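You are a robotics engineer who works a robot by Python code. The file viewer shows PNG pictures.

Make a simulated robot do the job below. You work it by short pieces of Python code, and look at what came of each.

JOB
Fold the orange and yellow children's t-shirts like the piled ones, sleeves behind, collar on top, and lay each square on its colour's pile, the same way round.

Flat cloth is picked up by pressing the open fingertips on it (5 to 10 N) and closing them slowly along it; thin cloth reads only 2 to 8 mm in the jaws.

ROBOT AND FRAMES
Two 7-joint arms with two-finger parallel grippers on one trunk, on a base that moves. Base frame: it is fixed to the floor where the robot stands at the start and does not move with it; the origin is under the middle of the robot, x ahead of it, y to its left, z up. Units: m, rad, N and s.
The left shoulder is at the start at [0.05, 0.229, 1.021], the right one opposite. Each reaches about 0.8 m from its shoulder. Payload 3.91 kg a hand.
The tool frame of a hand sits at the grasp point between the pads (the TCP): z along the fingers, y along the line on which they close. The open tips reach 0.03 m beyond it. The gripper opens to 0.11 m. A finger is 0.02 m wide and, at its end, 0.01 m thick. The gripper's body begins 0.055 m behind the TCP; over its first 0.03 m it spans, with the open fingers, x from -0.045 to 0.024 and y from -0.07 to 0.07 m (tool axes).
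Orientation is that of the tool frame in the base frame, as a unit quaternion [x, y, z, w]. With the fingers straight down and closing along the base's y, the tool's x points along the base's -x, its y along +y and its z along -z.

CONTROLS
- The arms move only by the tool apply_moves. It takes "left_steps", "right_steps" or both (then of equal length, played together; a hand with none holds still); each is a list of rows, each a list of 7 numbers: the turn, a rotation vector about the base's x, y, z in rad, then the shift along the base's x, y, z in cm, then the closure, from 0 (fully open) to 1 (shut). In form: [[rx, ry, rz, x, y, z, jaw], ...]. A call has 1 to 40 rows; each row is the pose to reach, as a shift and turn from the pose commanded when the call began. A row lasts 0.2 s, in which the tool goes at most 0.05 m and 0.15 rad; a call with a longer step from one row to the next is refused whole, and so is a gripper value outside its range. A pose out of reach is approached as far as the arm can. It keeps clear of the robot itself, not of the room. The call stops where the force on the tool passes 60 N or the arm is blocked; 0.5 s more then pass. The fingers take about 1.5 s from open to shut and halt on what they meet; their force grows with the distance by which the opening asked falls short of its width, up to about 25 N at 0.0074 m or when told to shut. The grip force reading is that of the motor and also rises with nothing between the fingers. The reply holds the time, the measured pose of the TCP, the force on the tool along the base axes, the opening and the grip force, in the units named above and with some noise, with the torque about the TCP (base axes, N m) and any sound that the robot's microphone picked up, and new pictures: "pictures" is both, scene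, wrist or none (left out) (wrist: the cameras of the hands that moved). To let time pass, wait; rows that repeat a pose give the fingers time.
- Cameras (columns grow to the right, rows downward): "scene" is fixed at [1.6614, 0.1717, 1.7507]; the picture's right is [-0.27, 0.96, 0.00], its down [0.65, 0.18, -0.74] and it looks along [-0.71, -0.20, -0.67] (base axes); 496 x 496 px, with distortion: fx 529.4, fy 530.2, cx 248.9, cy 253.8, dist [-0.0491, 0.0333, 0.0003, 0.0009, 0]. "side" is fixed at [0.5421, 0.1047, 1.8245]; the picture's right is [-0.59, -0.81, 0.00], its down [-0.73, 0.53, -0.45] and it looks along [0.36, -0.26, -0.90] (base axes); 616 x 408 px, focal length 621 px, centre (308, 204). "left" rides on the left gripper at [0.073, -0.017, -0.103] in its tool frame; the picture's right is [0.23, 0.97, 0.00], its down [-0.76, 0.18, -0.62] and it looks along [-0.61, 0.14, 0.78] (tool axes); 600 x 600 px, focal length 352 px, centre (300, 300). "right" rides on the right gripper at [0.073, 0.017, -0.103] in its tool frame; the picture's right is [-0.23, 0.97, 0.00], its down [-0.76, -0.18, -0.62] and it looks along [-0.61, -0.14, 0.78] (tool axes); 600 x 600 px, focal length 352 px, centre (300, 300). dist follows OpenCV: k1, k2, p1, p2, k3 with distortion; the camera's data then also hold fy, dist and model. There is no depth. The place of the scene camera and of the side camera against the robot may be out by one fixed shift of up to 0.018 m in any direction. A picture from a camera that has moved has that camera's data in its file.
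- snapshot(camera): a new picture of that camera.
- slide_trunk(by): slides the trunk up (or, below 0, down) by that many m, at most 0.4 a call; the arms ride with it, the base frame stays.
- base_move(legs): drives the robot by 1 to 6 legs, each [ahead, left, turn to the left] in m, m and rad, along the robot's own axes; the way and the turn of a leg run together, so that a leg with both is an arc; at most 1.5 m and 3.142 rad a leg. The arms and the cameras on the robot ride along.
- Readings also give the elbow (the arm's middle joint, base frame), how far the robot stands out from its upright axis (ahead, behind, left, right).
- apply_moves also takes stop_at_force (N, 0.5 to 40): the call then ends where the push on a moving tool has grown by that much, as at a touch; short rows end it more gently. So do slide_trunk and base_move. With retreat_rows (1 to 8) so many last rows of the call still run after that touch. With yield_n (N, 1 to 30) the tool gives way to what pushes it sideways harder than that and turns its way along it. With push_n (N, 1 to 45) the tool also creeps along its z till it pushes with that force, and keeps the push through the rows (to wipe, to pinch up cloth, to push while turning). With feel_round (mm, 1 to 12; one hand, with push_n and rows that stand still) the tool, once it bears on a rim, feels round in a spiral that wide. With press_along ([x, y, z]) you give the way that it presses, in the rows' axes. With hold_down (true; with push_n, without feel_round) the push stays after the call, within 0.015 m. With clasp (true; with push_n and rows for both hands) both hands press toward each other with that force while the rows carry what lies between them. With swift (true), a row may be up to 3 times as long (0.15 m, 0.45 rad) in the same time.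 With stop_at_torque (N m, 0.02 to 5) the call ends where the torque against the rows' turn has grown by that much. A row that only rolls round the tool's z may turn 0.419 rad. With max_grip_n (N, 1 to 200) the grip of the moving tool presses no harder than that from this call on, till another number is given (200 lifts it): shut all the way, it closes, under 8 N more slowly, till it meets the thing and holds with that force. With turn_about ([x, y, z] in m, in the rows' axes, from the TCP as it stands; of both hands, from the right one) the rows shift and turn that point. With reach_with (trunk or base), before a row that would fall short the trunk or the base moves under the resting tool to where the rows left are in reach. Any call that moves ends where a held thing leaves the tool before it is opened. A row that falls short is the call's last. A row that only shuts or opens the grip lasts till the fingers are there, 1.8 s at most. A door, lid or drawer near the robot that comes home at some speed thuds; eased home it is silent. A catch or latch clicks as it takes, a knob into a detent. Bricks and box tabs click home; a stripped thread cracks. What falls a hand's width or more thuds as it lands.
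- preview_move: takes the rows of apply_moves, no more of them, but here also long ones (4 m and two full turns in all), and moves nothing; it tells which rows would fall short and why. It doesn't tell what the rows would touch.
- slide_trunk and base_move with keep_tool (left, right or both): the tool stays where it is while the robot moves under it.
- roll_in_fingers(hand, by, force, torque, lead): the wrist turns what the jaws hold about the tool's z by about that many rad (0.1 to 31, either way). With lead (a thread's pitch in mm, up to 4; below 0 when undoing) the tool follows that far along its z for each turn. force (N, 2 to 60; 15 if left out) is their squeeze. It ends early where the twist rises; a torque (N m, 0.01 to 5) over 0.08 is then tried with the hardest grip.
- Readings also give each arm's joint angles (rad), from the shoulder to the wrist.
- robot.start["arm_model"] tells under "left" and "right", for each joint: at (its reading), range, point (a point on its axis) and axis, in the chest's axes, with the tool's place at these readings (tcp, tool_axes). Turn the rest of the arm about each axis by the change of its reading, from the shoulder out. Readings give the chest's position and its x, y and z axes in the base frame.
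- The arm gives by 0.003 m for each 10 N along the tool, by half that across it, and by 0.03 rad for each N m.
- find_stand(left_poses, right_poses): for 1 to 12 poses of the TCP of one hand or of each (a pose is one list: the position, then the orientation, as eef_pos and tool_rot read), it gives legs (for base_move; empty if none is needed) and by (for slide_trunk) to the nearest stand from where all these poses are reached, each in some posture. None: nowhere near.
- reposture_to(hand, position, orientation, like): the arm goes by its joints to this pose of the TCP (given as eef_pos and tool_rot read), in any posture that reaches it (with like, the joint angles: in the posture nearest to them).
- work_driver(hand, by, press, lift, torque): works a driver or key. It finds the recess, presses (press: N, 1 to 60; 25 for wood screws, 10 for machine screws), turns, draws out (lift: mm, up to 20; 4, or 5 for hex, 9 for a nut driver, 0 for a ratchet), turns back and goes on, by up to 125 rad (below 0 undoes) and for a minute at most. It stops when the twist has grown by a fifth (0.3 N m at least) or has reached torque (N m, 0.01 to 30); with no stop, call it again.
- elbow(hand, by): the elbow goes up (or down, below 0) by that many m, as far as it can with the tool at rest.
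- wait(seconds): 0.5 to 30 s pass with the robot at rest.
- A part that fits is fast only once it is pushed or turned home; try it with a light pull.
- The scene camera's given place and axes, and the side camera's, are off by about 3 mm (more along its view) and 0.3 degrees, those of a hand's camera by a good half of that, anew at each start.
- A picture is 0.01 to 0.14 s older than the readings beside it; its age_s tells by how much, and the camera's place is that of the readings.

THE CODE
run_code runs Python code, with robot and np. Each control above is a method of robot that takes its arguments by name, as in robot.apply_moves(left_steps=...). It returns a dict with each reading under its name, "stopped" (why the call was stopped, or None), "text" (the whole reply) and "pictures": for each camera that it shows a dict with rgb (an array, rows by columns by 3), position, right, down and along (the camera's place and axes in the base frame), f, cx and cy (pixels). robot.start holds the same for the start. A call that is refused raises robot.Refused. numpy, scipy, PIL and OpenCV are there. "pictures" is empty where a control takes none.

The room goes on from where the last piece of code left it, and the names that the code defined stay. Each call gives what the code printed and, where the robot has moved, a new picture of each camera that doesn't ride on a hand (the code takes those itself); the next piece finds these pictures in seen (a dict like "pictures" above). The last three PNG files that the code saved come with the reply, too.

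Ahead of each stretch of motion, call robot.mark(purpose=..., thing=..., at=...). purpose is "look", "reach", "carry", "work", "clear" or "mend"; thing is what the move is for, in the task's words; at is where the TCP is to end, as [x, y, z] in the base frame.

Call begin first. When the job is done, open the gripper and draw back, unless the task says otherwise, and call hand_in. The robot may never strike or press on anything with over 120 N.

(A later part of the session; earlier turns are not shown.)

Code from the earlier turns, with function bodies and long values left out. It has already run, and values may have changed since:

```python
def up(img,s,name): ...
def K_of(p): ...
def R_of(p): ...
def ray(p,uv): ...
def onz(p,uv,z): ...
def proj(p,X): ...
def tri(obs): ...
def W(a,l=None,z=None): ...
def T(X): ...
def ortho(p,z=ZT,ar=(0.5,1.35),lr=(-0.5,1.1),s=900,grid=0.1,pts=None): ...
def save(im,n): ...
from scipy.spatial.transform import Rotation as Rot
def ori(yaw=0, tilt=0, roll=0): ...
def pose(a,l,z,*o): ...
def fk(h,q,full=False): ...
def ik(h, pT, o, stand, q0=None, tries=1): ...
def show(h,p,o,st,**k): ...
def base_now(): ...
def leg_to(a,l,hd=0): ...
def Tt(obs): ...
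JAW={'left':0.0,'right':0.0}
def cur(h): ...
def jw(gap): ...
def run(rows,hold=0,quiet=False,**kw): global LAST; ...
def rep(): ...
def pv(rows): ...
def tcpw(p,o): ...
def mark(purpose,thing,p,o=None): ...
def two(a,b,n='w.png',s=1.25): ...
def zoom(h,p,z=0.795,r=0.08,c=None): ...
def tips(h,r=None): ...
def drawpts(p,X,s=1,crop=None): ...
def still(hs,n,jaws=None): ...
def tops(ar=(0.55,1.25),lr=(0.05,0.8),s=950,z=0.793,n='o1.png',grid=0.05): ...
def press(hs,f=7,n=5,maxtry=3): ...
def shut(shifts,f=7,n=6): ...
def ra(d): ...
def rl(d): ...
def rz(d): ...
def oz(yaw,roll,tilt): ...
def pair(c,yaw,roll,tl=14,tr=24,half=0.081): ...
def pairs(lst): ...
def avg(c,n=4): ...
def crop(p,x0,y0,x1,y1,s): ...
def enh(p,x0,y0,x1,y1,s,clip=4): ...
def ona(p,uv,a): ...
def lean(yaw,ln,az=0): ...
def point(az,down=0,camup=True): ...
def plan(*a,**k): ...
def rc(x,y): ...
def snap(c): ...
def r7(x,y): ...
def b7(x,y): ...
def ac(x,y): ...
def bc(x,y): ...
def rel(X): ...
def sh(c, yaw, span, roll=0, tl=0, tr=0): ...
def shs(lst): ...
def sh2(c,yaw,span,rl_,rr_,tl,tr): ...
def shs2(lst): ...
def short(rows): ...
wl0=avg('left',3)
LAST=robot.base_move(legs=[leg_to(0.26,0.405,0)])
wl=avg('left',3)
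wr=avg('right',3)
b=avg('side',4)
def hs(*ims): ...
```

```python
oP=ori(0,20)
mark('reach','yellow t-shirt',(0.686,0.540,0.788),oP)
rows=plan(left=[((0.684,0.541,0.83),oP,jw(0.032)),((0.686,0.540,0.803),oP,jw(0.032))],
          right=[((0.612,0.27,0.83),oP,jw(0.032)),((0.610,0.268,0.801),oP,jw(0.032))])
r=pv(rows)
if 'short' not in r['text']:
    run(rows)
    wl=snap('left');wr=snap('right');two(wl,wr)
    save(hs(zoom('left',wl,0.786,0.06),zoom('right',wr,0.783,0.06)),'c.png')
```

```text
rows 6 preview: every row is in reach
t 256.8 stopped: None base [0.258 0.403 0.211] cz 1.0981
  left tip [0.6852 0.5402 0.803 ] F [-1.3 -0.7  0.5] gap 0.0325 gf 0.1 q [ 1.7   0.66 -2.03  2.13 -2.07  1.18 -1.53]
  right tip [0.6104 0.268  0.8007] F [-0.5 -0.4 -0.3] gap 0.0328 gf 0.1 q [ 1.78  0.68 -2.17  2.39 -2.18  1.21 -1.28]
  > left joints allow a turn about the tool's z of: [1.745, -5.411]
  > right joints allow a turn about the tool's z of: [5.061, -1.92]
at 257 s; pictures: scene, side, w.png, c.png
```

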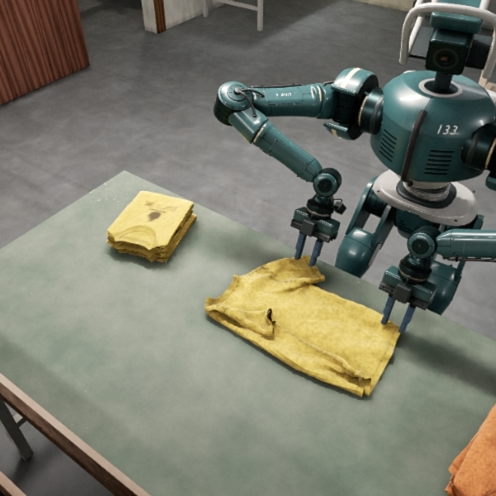

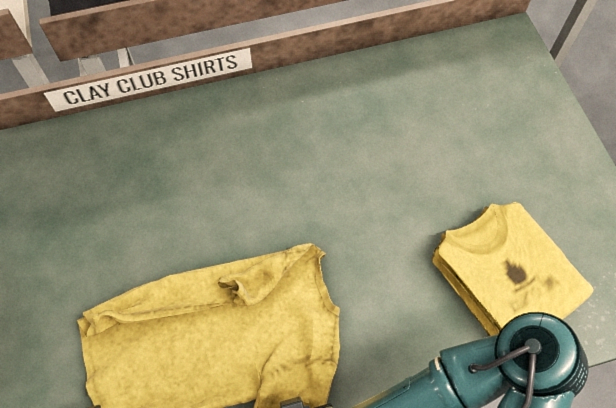

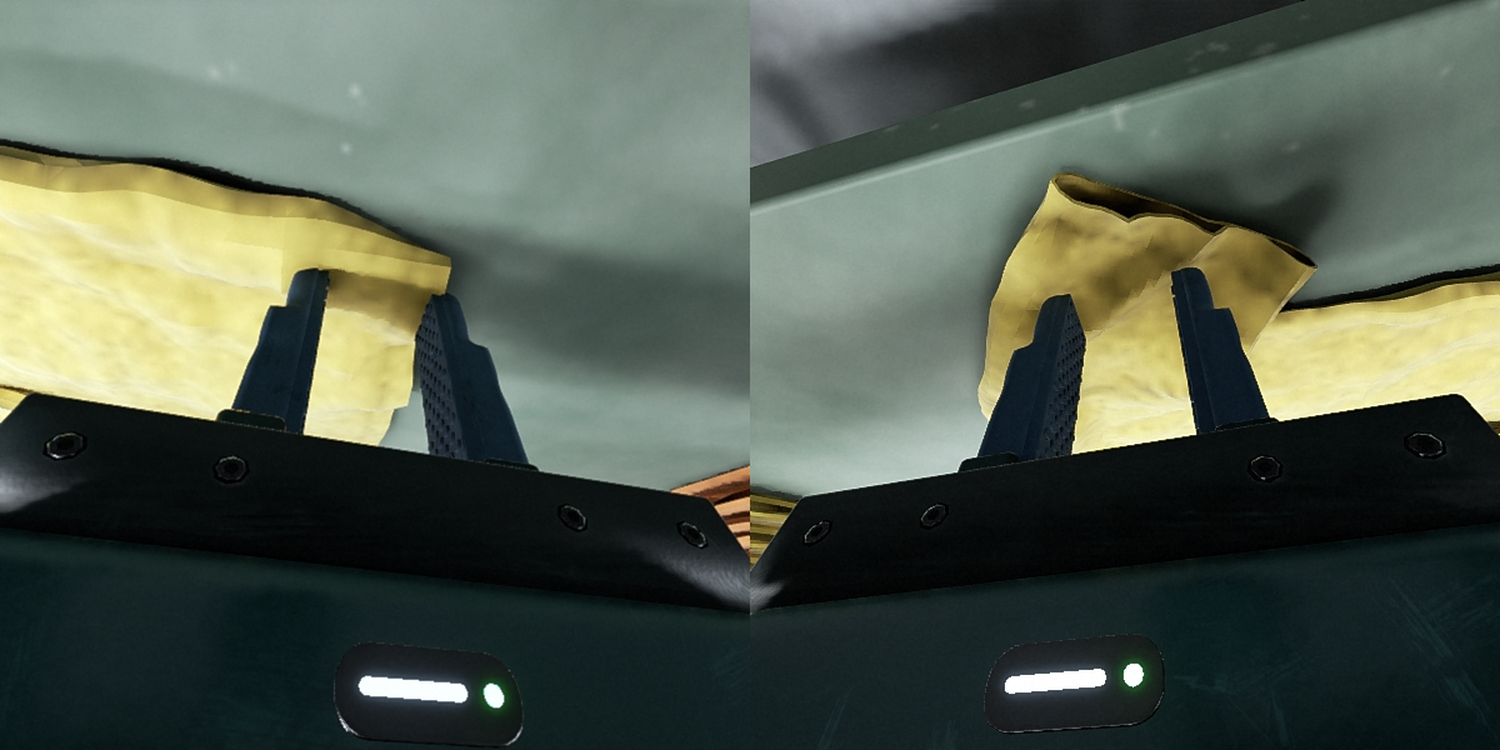

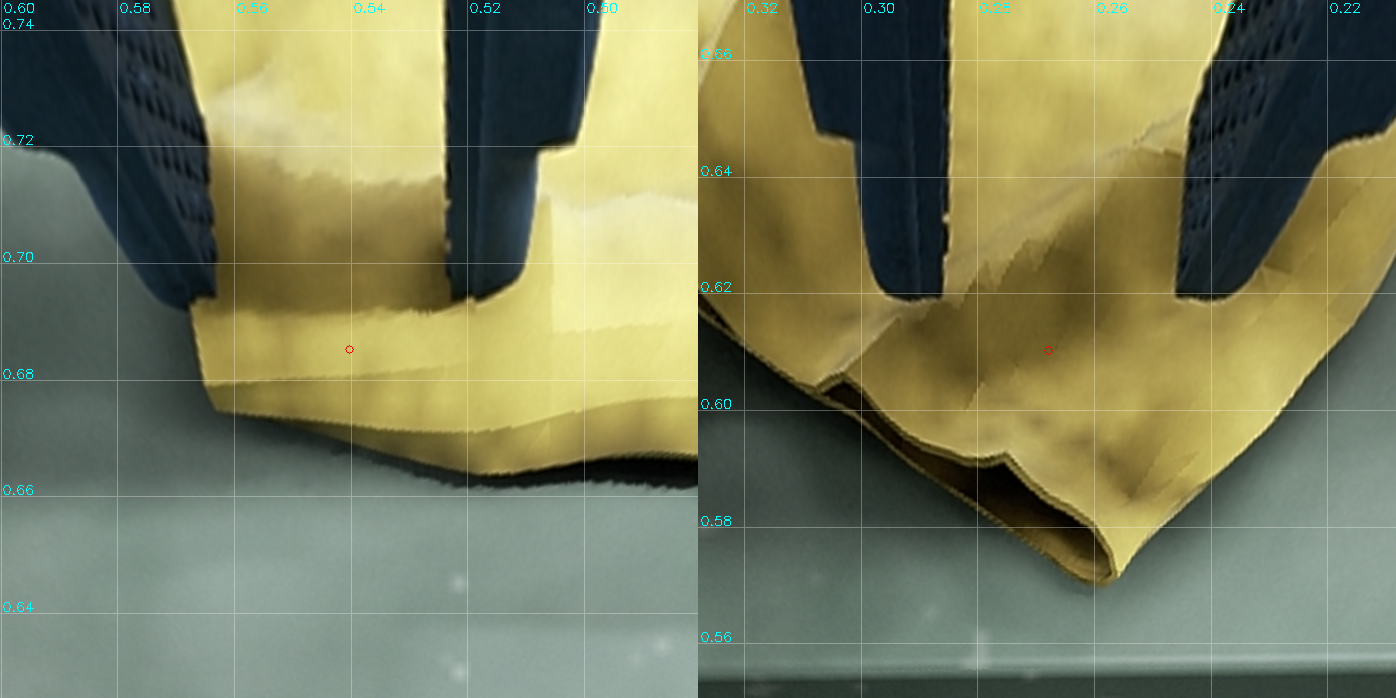

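```python
def shut2(shifts,f=7,n=6):
    rows={}
    for h,d in shifts.items():
        d=W(d)*100;j0=JAW[h]
        js=[j0+(jw(0.012)-j0)*(i+1)/(n-2) for i in range(n-2)]+[1.0,1.0]
        rr=[[0,0,0,*(d*min(1,(i+1)/(n-1))),js[i]] for i in range(n)]
        rows[h+'_steps']=[[float(x) for x in r_] for r_ in rr+[rr[-1]]*3]
    return run(rows,push_n=f,press_along=[0,0,-1])
run(plan(left=[((0.685,0.540,0.792),oP,None)],right=[((0.609,0.268,0.786),oP,None)],v=0.012),quiet=True)
print(press(['left','right'],6.5));rep()
shut2({'left':(0,-0.009,0),'right':(0,0.004,0)},6.5)
wl=snap('left');wr=snap('right');two(wl,wr)
```

```text
True
t 258.9 stopped: None base [0.258 0.403 0.211] cz 1.098
  left tip [0.685  0.5396 0.7891] F [-1.9 -0.3  7.3] gap 0.0325 gf 0.0 q [ 1.66  0.65 -2.05  2.11 -2.11  1.17 -1.52]
  right tip [0.6089 0.2684 0.7836] F [-0.9 -1.4  6.4] gap 0.0328 gf 0.1 q [ 1.73  0.66 -2.2   2.38 -2.26  1.21 -1.25]
  > left_mean force: [-2.01, -0.1, 3.81]
  > right_mean force: [-1.05, -0.55, 4.11]
  > left joints allow a turn about the tool's z of: [1.745, -5.411]
  > right joints allow a turn about the tool's z of: [5.236, -2.094]
t 260.9 stopped: None base [0.258 0.403 0.211] cz 1.0979
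  left tip [0.6856 0.5312 0.7892] F [-2.3 -0.5  7. ] gap 0.0034 gf 4.3 q [ 1.66  0.62 -2.04  2.1  -2.11  1.18 -1.5 ]
  right tip [0.6091 0.2717 0.7838] F [-1.  -0.8  4.7] gap 0.0038 gf 8.9 q [ 1.72  0.65 -2.18  2.37 -2.25  1.22 -1.24]
  > left_mean force: [-1.78, 0.34, 6.47]
  > right_mean force: [-1.32, -0.92, 6.52]
  > left joints allow a turn about the tool's z of: [1.745, -5.411]
  > right joints allow a turn about the tool's z of: [5.236, -2.094]
at 261 s; pictures: scene, side, w.png
```

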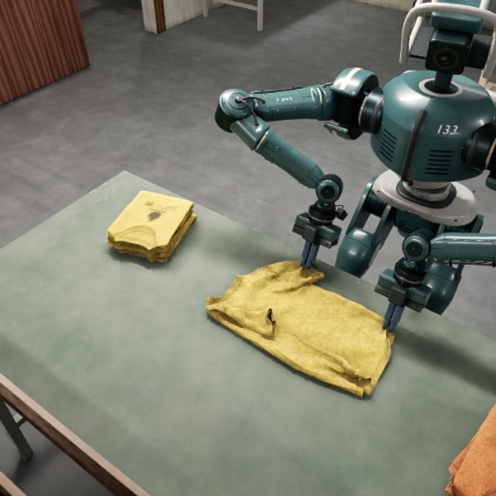

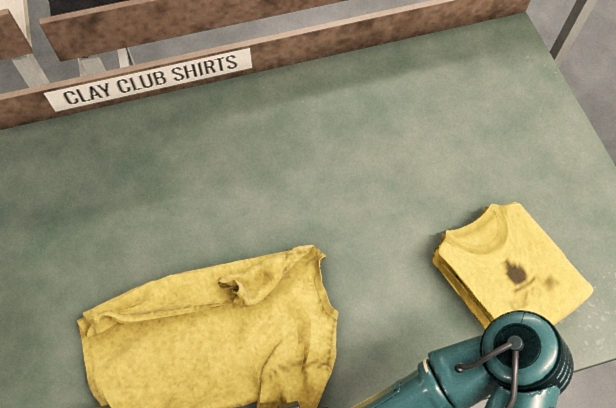

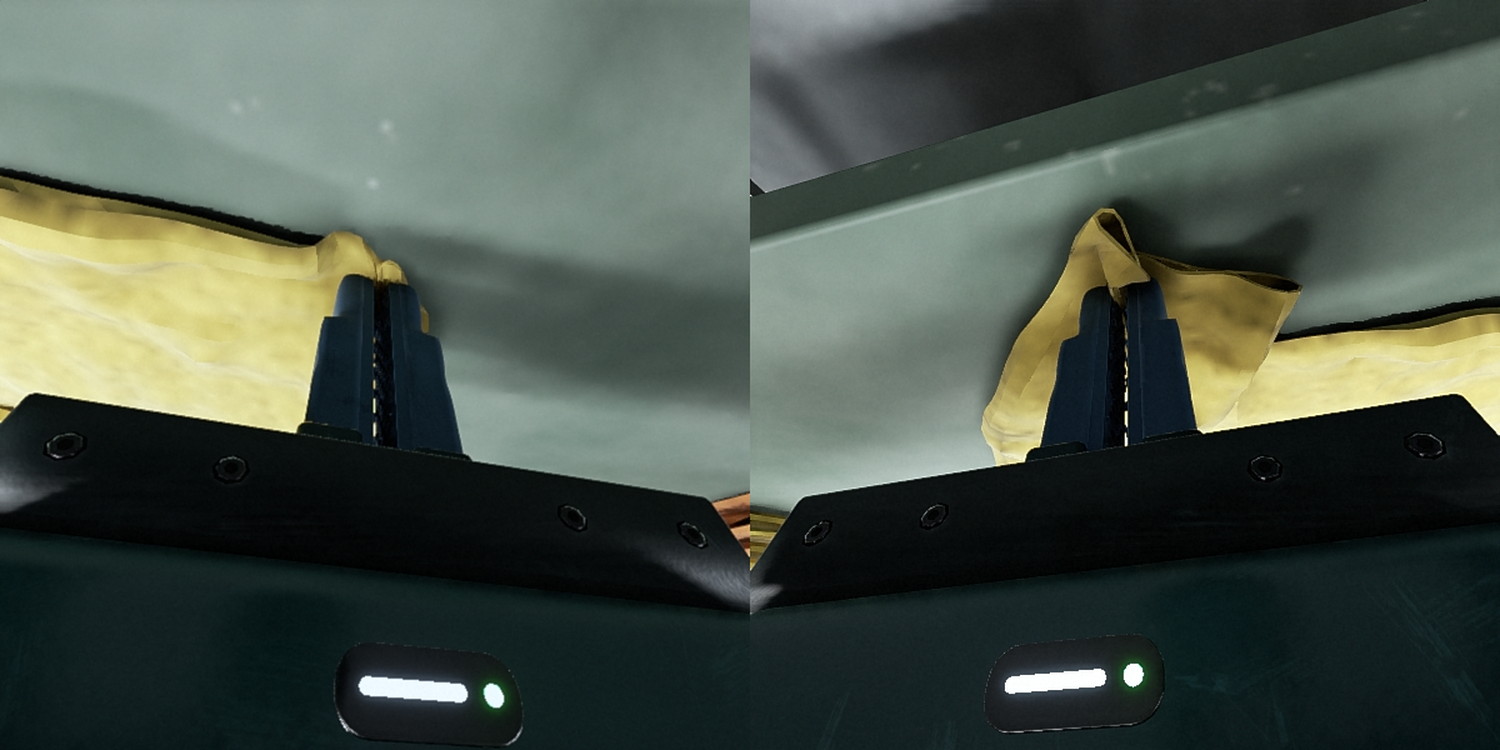

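```python
mark('work','yellow t-shirt',(0.775,0.275,0.83),ori(0,-28))
L=[((0.688,0.533,0.802),ori(0,12),1),((0.700,0.535,0.822),ori(0,-8),1),((0.722,0.536,0.832),ori(0,-28),1),((0.748,0.537,0.822),ori(0,-40),1)]
R=[((0.613,0.272,0.806),ori(0,14),1),((0.650,0.273,0.85),ori(0,-3),1),((0.712,0.275,0.868),ori(0,-19),1),((0.772,0.276,0.835),ori(0,-29),1)]
rows=plan(left=L,right=R,v=0.022,w=0.11);r=pv(rows)
if 'short' not in r['text']:
    run(rows)
    wl=snap('left');wr=snap('right');two(wl,wr)
    F1=tops((0.55,1.0),(0.05,0.7),s=1200,z=0.788)
    save(hs(ortho(wl,0.79,(0.66,0.86),(0.42,0.62),3500,0.02),ortho(wr,0.787,(0.66,0.86),(0.15,0.38),3500,0.02)),'c.png')
```

```text
rows 13 preview: every row is in reach
t 264.0 stopped: None base [0.258 0.403 0.211] cz 1.0977
  left tip [0.747  0.537  0.8193] F [0.6 1.5 0.2] gap 0.0027 gf 3.1 q [ 1.46  0.07 -1.86  0.5  -1.07  1.96 -2.7 ]
  right tip [0.771  0.2764 0.8327] F [-0.3 -0.  -0.1] gap 0.0036 gf 9.1 q [ 1.57  0.18 -1.94  0.74 -1.03  1.77 -2.62]
  > left joints allow a turn about the tool's z of: [0.349, -5.76]
  > right joints allow a turn about the tool's z of: [5.76, -0.349]
at 264 s; pictures: scene, side, w.png, o1.png, c.png
```

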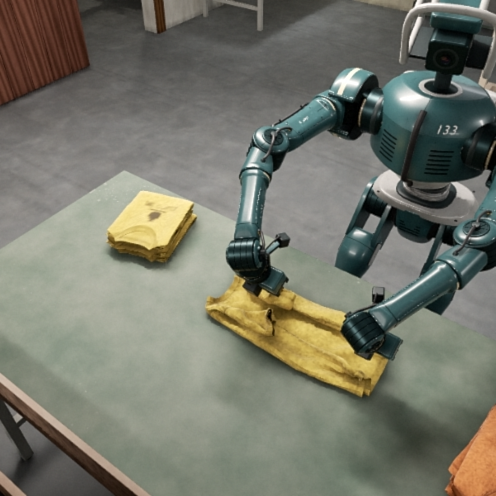

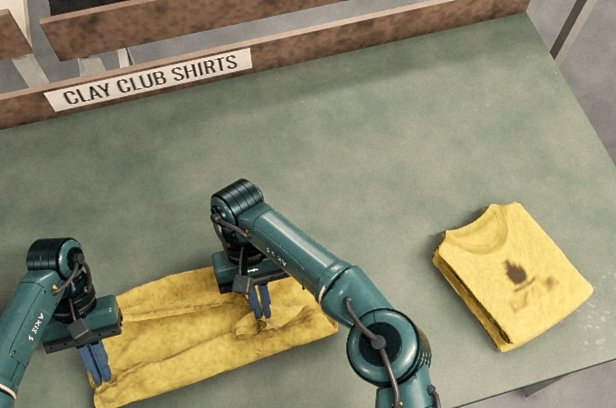

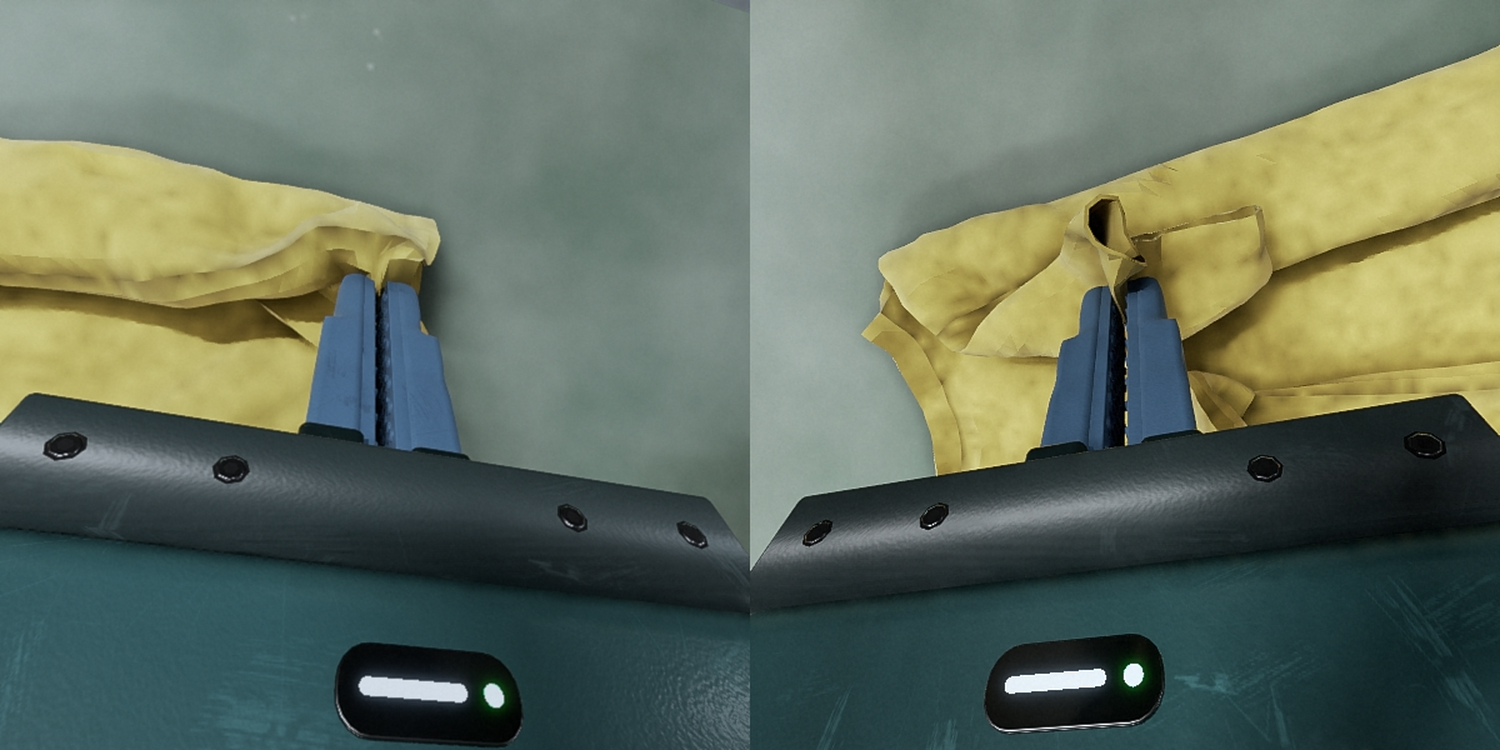

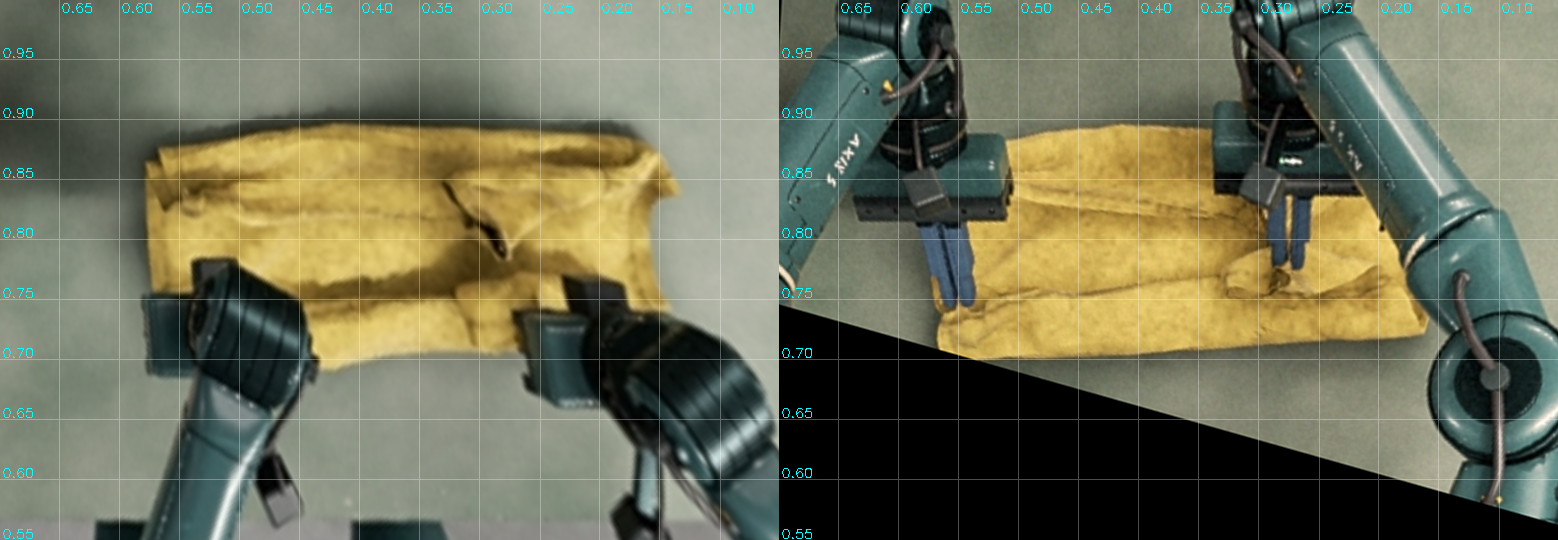

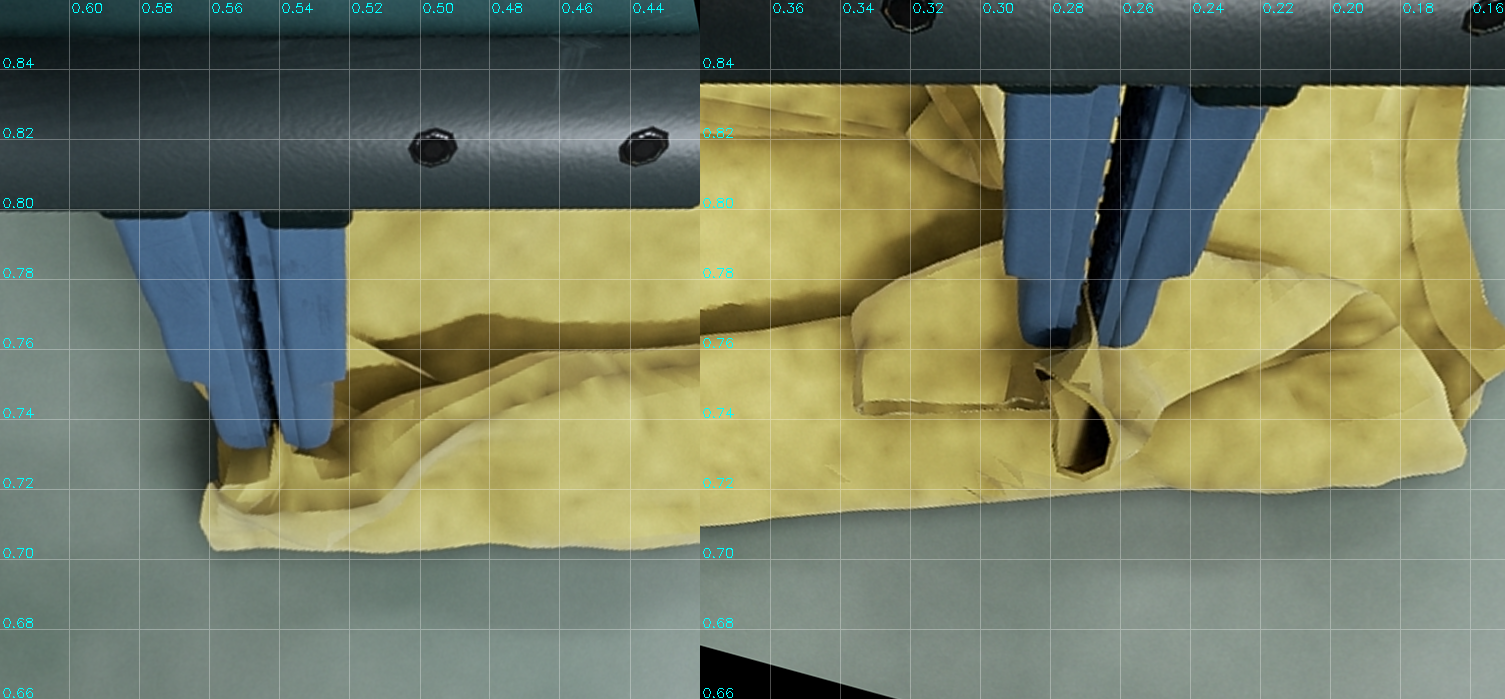

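```python
L=[((0.772,0.538,0.812),ori(0,-37),1)]
R=[((0.793,0.277,0.812),ori(0,-28),1)]
rows=plan(left=L,right=R,v=0.012,w=0.08);r=pv(rows)
if 'short' not in r['text']:
    run(rows)
    wl=snap('left');wr=snap('right');two(wl,wr)
    F1=tops((0.55,1.0),(0.05,0.7),s=1200,z=0.788)
    save(hs(ortho(wl,0.79,(0.66,0.86),(0.42,0.62),3500,0.02),ortho(wr,0.787,(0.66,0.86),(0.15,0.38),3500,0.02)),'c.png')
```

```text
rows 5 preview: left hand would fall short: row 4, 5 (row 4: joint 6 at its end (1 is at the shoulder); short by 0.006 m and 0.017 rad; the last pose is in reach with the trunk moved by -0.05 m; with reach_with the robot looks for a place from which the rows are in reach)
at 264 s; pictures: scene, side
```

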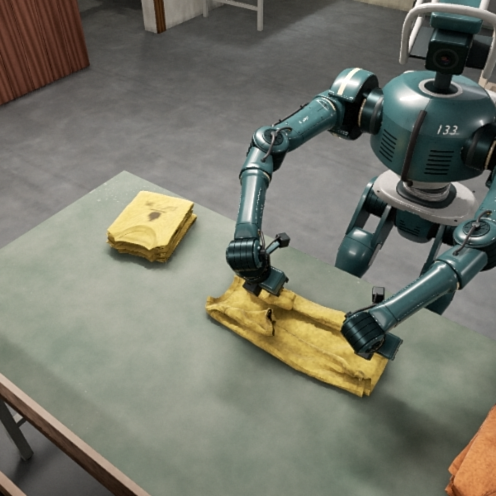

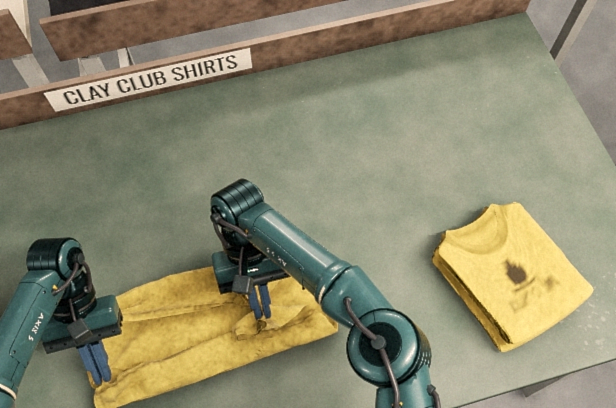

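```python
L=[((0.772,0.538,0.812),ori(0,-33),1)]
rows=plan(left=L,right=R,v=0.012,w=0.08);r=pv(rows)
if 'short' not in r['text']:
    run(rows)
    wl=snap('left');wr=snap('right');two(wl,wr)
    F1=tops((0.55,1.0),(0.05,0.7),s=1200,z=0.788)
    save(hs(ortho(wl,0.79,(0.66,0.86),(0.42,0.62),3500,0.02),ortho(wr,0.787,(0.66,0.86),(0.15,0.38),3500,0.02)),'c.png')
```

```text
rows 5 preview: every row is in reach
t 265.5 stopped: None base [0.258 0.403 0.211] cz 1.0977
  left tip [0.7723 0.5378 0.8115] F [0.  1.1 0. ] gap 0.0027 gf 3.0 q [ 1.47  0.05 -1.87  0.48 -1.12  1.87 -2.72]
  right tip [0.7938 0.2769 0.8123] F [-0.3 -0.1  0.1] gap 0.0036 gf 8.7 q [ 1.51  0.06 -1.95  0.47 -1.07  1.78 -2.74]
  > left joints allow a turn about the tool's z of: [0.175, -5.76]
  > right joints allow a turn about the tool's z of: [5.76, -0.175]
at 266 s; pictures: scene, side, w.png, o1.png, c.png
```

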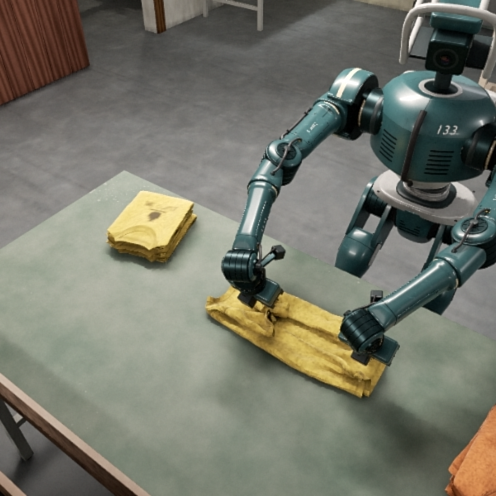

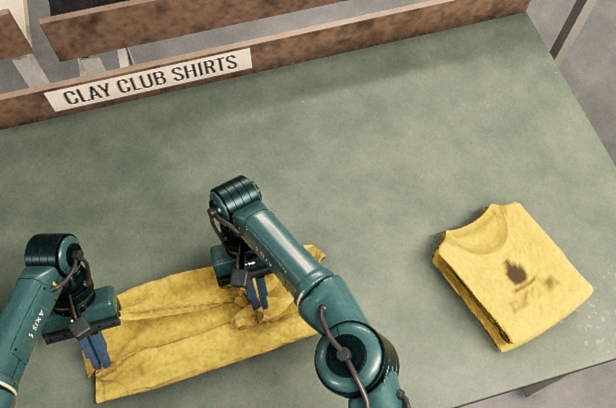

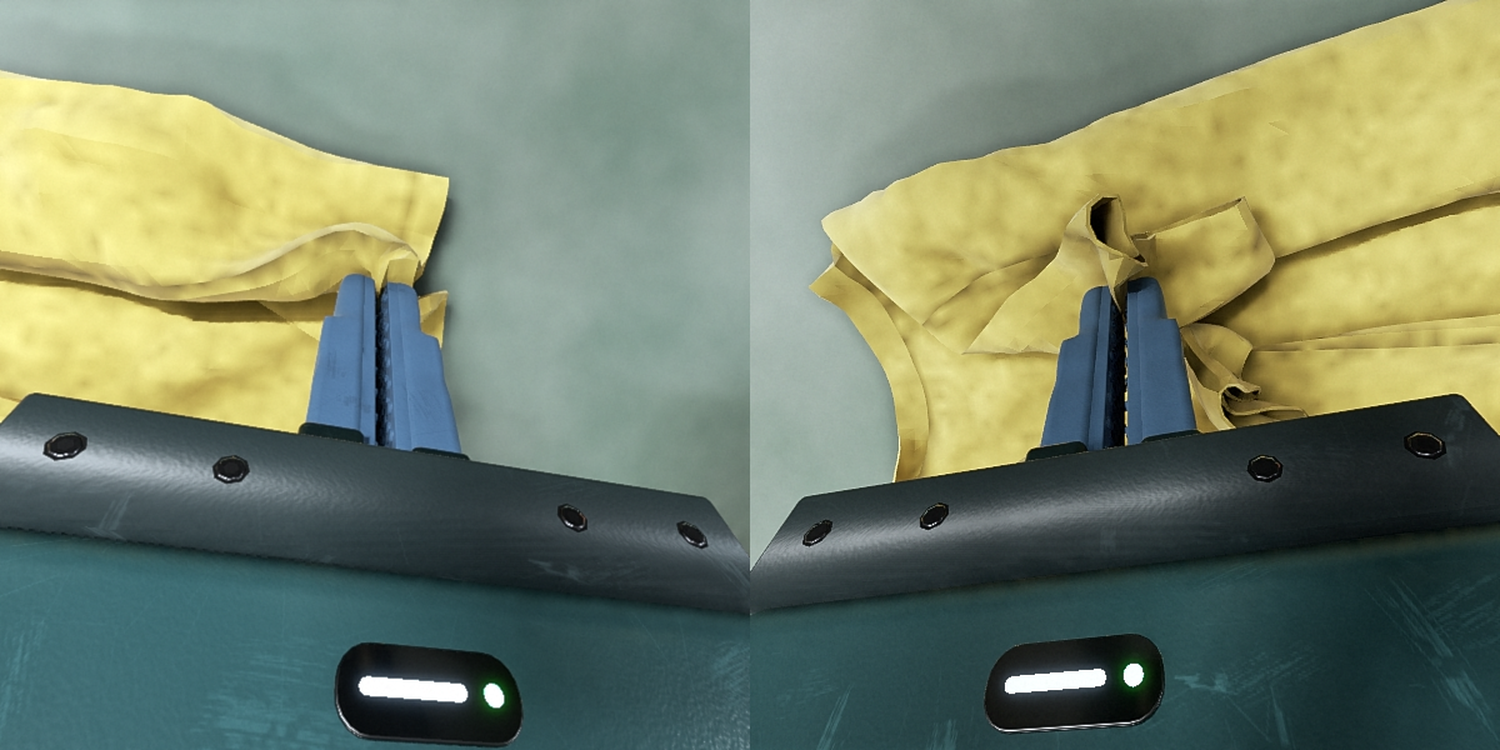

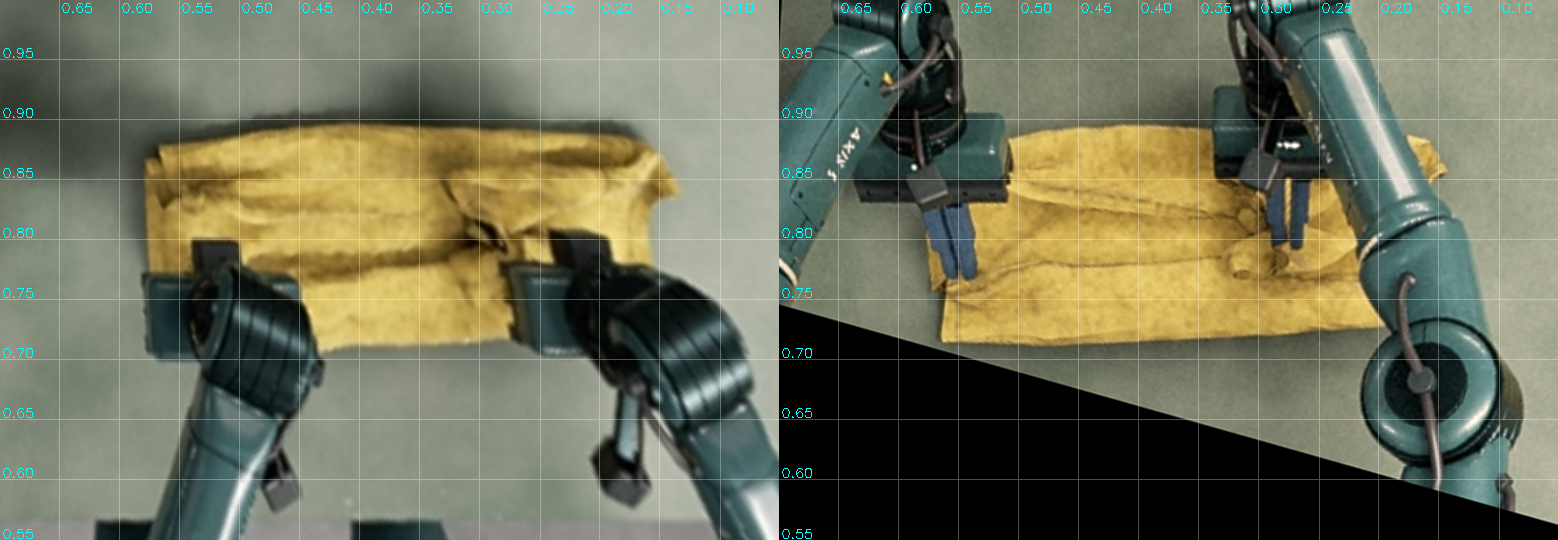

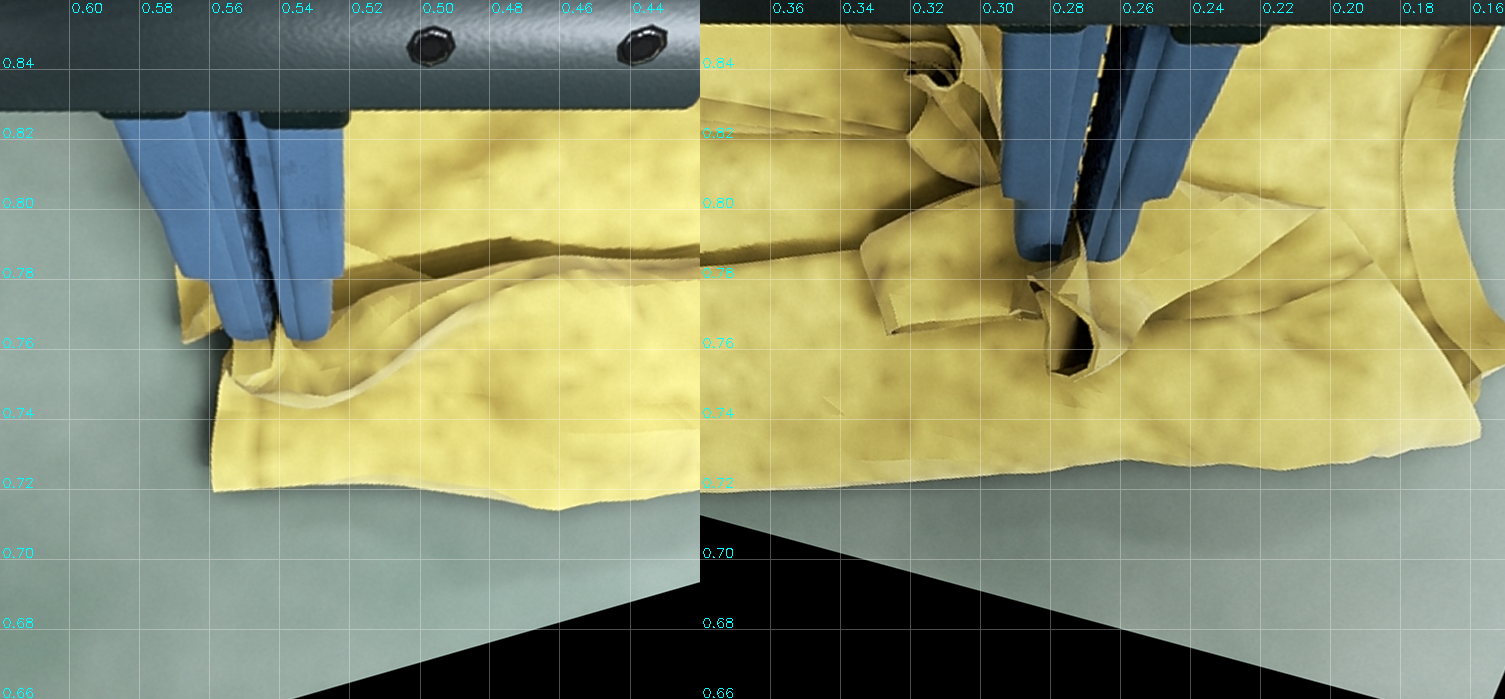

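```python
def virt(wps,st):
    # express waypoints meant for stand st=(a,l,hd[,cz]) relative to the present stand
    b=base_now();dh=b[2]-st[2];Rz=Rot.from_euler('z',dh,degrees=True);dz=(LAST['chest position'][2]-st[3]) if len(st)>3 else 0
    return [(Rz.apply(np.array(p,float)-[st[0],st[1],0])+[b[0],b[1],dz],rz(dh)*o,j) for p,o,j in wps]
def vp(Ls,Rs,n=300,**k):
    rows=plan(left=Ls,right=Rs,**k)
    if len(rows['left_steps'])>40:
        rows=plan(left=Ls,right=Rs,v=0.07,w=0.22)
    if len(rows['left_steps'])>40:
        rows=plan(left=Ls,right=Rs,v=0.1,w=0.33)
    t=robot.preview_move(**rows)['text']
    return '%d rows: '%len(rows['left_steps'])+' | '.join(x[:n] for x in t.split('\n'))
def hp(l,z,roll,an=0.745,af=0.858,tn=24,tf=2,j=1):
    return ((an,l,z),oz(0,roll,tn),j),((af,l,z),oz(0,roll,tf),j)
def seq(items):
    Ls=[];Rs=[]
    for (a_,b_),st in items:
        Ls+=virt([a_],st);Rs+=virt([b_],st)
    return Ls,Rs
for ba in [0.28,0.33]:
  for l0 in [0.50,0.56]:
    st=(ba,l0,0)
    print(ba,l0,'start',vp(*seq([(hp(0.555,0.89,0),st),(hp(0.555,0.785,0),st),(hp(0.48,0.89,10),st)]),n=170))
  for l1 in [0.14,0.20,0.26]:
    st=(ba,l1,0)
    print(ba,l1,'end',vp(*seq([(hp(l1-0.03,0.89,10),st),(hp(0.18,0.82,30),st)]),n=170))
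```

```text
0.28 0.5 start 16 rows: every row is in reach
0.28 0.56 start 16 rows: every row is in reach
0.28 0.14 end 14 rows: every row is in reach
0.28 0.2 end 13 rows: every row is in reach
0.28 0.26 end 13 rows: every row is in reach
0.33 0.5 start 16 rows: every row is in reach
0.33 0.56 start 16 rows: every row is in reach
0.33 0.14 end 14 rows: every row is in reach
0.33 0.2 end 13 rows: every row is in reach
0.33 0.26 end 13 rows: every row is in reach
at 266 s; pictures: scene, side
```

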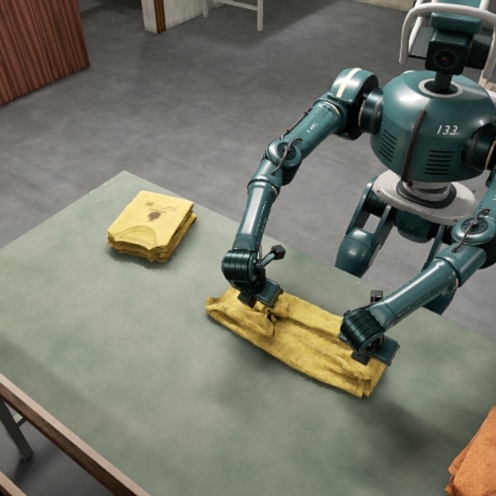

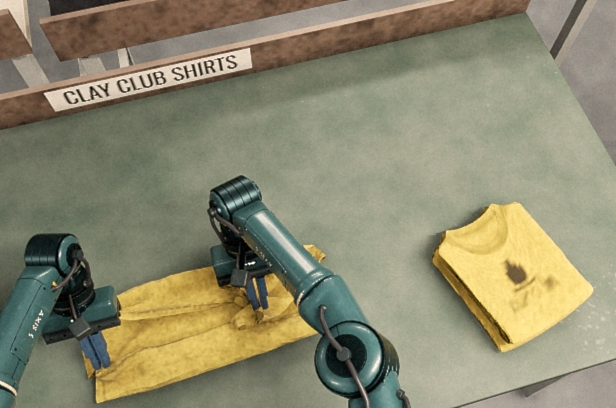

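```python
for ba in [0.258,0.31,0.36]:
  for l0 in [0.403,0.45]:
    st=(ba,l0,0)
    print(ba,l0,'start',vp(*seq([(hp(0.555,0.89,0),st),(hp(0.555,0.785,0),st),(hp(0.48,0.89,10),st)]),n=130))
  for l1 in [0.30,0.35,0.403]:
    st=(ba,l1,0)
    print(ba,l1,'end',vp(*seq([(hp(l1-0.03,0.89,10),st),(hp(0.18,0.82,30),st)]),n=130))
```

```text
0.258 0.403 start 17 rows: right hand would fall short: row 3, 4, 5, 6, 7, 8, 9, 10, 11, 12, 13, 14, 15 (row 3: the arm is stretched; short by 0.038 m and 0.
0.258 0.45 start 16 rows: right hand would fall short: row 3, 4, 5, 6, 7, 8, 9, 10, 11, 12 (row 3: the arm is stretched; short by 0.031 m and 0.035 rad; ano
0.258 0.3 end 13 rows: left hand would fall short: row 12, 13 (row 12: joint 2 at its end (1 is at the shoulder); short by 0.012 m and 0.035 rad; no clea
0.258 0.35 end 14 rows: left hand would fall short: row 12, 13, 14 (row 12: joint 2 at its end (1 is at the shoulder); short by 0.032 m and 0.052 rad; no 
0.258 0.403 end 16 rows: left hand would fall short: row 12, 13, 14, 15, 16 (row 12: joint 2 at its end (1 is at the shoulder); short by 0.012 m and 0.017 
0.31 0.403 start 17 rows: right hand would fall short: row 5, 6, 7, 8, 9, 10, 11, 12, 13 (row 5: the arm is stretched; short by 0.017 m and 0.017 rad; anoth
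0.31 0.45 start 16 rows: every row is in reach
0.31 0.3 end 13 rows: left hand would fall short: row 12, 13 (row 12: joint 2 at its end (1 is at the shoulder); short by 0.003 m and 0.0 rad; no clear 
0.31 0.35 end 14 rows: left hand would fall short: row 12, 13, 14 (row 12: joint 2 at its end (1 is at the shoulder); short by 0.022 m and 0.035 rad; no 
0.31 0.403 end 16 rows: left hand would fall short: row 12, 13, 14, 15, 16 (row 12: joint 2 at its end (1 is at the shoulder); short by 0.006 m and 0.017 
0.36 0.403 start 17 rows: every row is in reach
0.36 0.45 start 16 rows: every row is in reach
0.36 0.3 end 13 rows: left hand would fall short: row 13 (row 13: joint 2, 6 at its end (1 is at the shoulder); short by 0.013 m and 0.035 rad; no clear
0.36 0.35 end 14 rows: left hand would fall short: row 12, 13, 14 (row 12: joint 2 at its end (1 is at the shoulder); short by 0.022 m and 0.035 rad; no 
0.36 0.403 end 16 rows: left hand would fall short: row 12, 13, 14, 15, 16 (row 12: joint 2 at its end (1 is at the shoulder); short by 0.006 m and 0.017
at 266 s; pictures: scene, side
```

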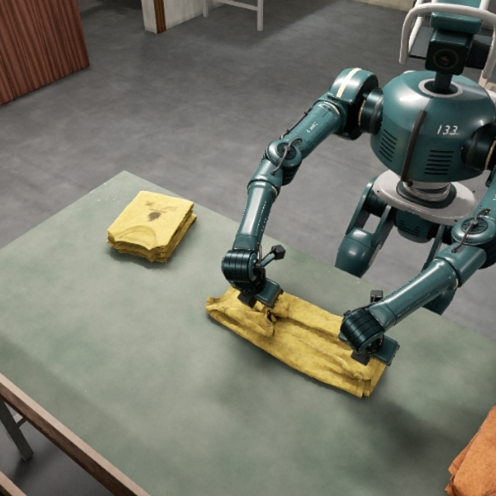

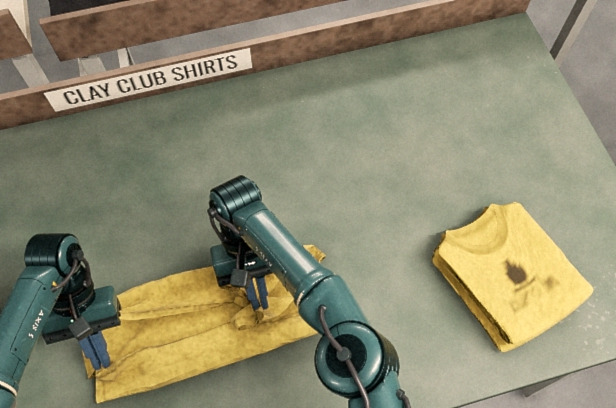

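```python
mark('clear','yellow t-shirt',(0.80,0.29,0.88),ori(0,-10))
j=jw(0.036)
run(still(['left','right'],3,[1-(1-j)*k for k in (0.5,1,1)]),quiet=True)
b=base_now();da,dl=0.345-b[0],0.44-b[1]
(hL,hR)=hp(0.565,0.895,0,j=j)
off=np.array([da,dl,0])
L=[((0.782,0.538,0.84),ori(0,-27),j),((0.765,0.545,0.885),ori(0,-8),j),(np.array(hL[0])-off+[0.01,0.005,0],oz(0,0,18),j),(np.array(hL[0])-off,hL[1],j)]
R=[((0.802,0.277,0.842),ori(0,-22),j),((0.805,0.30,0.89),ori(0,-10),j),((0.79,0.43,0.90),ori(0,-2),j),(np.array(hR[0])-off,hR[1],j)]
rows=plan(left=L,right=R);r=pv(rows)
if 'short' not in r['text']:
    mark('reach','yellow t-shirt',(0.858,0.565,0.895),hR[1])
    run(rows)
    wl=snap('left');wr=snap('right');two(wl,wr)
    F2=tops((0.6,1.0),(0.05,0.7),s=1200,z=0.788)
    save(crop(avg('scene'),190,250,410,410,6),'c.png')
```

```text
rows 12 preview: every row is in reach
t 269.7 stopped: None base [0.258 0.403 0.211] cz 1.0969
  left tip [0.6585 0.5283 0.8958] F [-1.4 -1.2  0.6] gap 0.0357 gf 0.0 q [ 1.97  0.65 -1.98  2.3  -1.86  1.28 -1.45]
  right tip [0.7714 0.5283 0.8941] F [-0.1 -0.3 -0.3] gap 0.0357 gf 0.0 q [ 1.78 -0.28 -1.92  0.82 -1.18  1.41 -2.11]
  > left joints allow a turn about the tool's z of: [1.571, -4.712]
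  > right joints allow a turn about the tool's z of: [5.236, -0.873]
at 270 s; pictures: scene, side, w.png, o1.png, c.png
```

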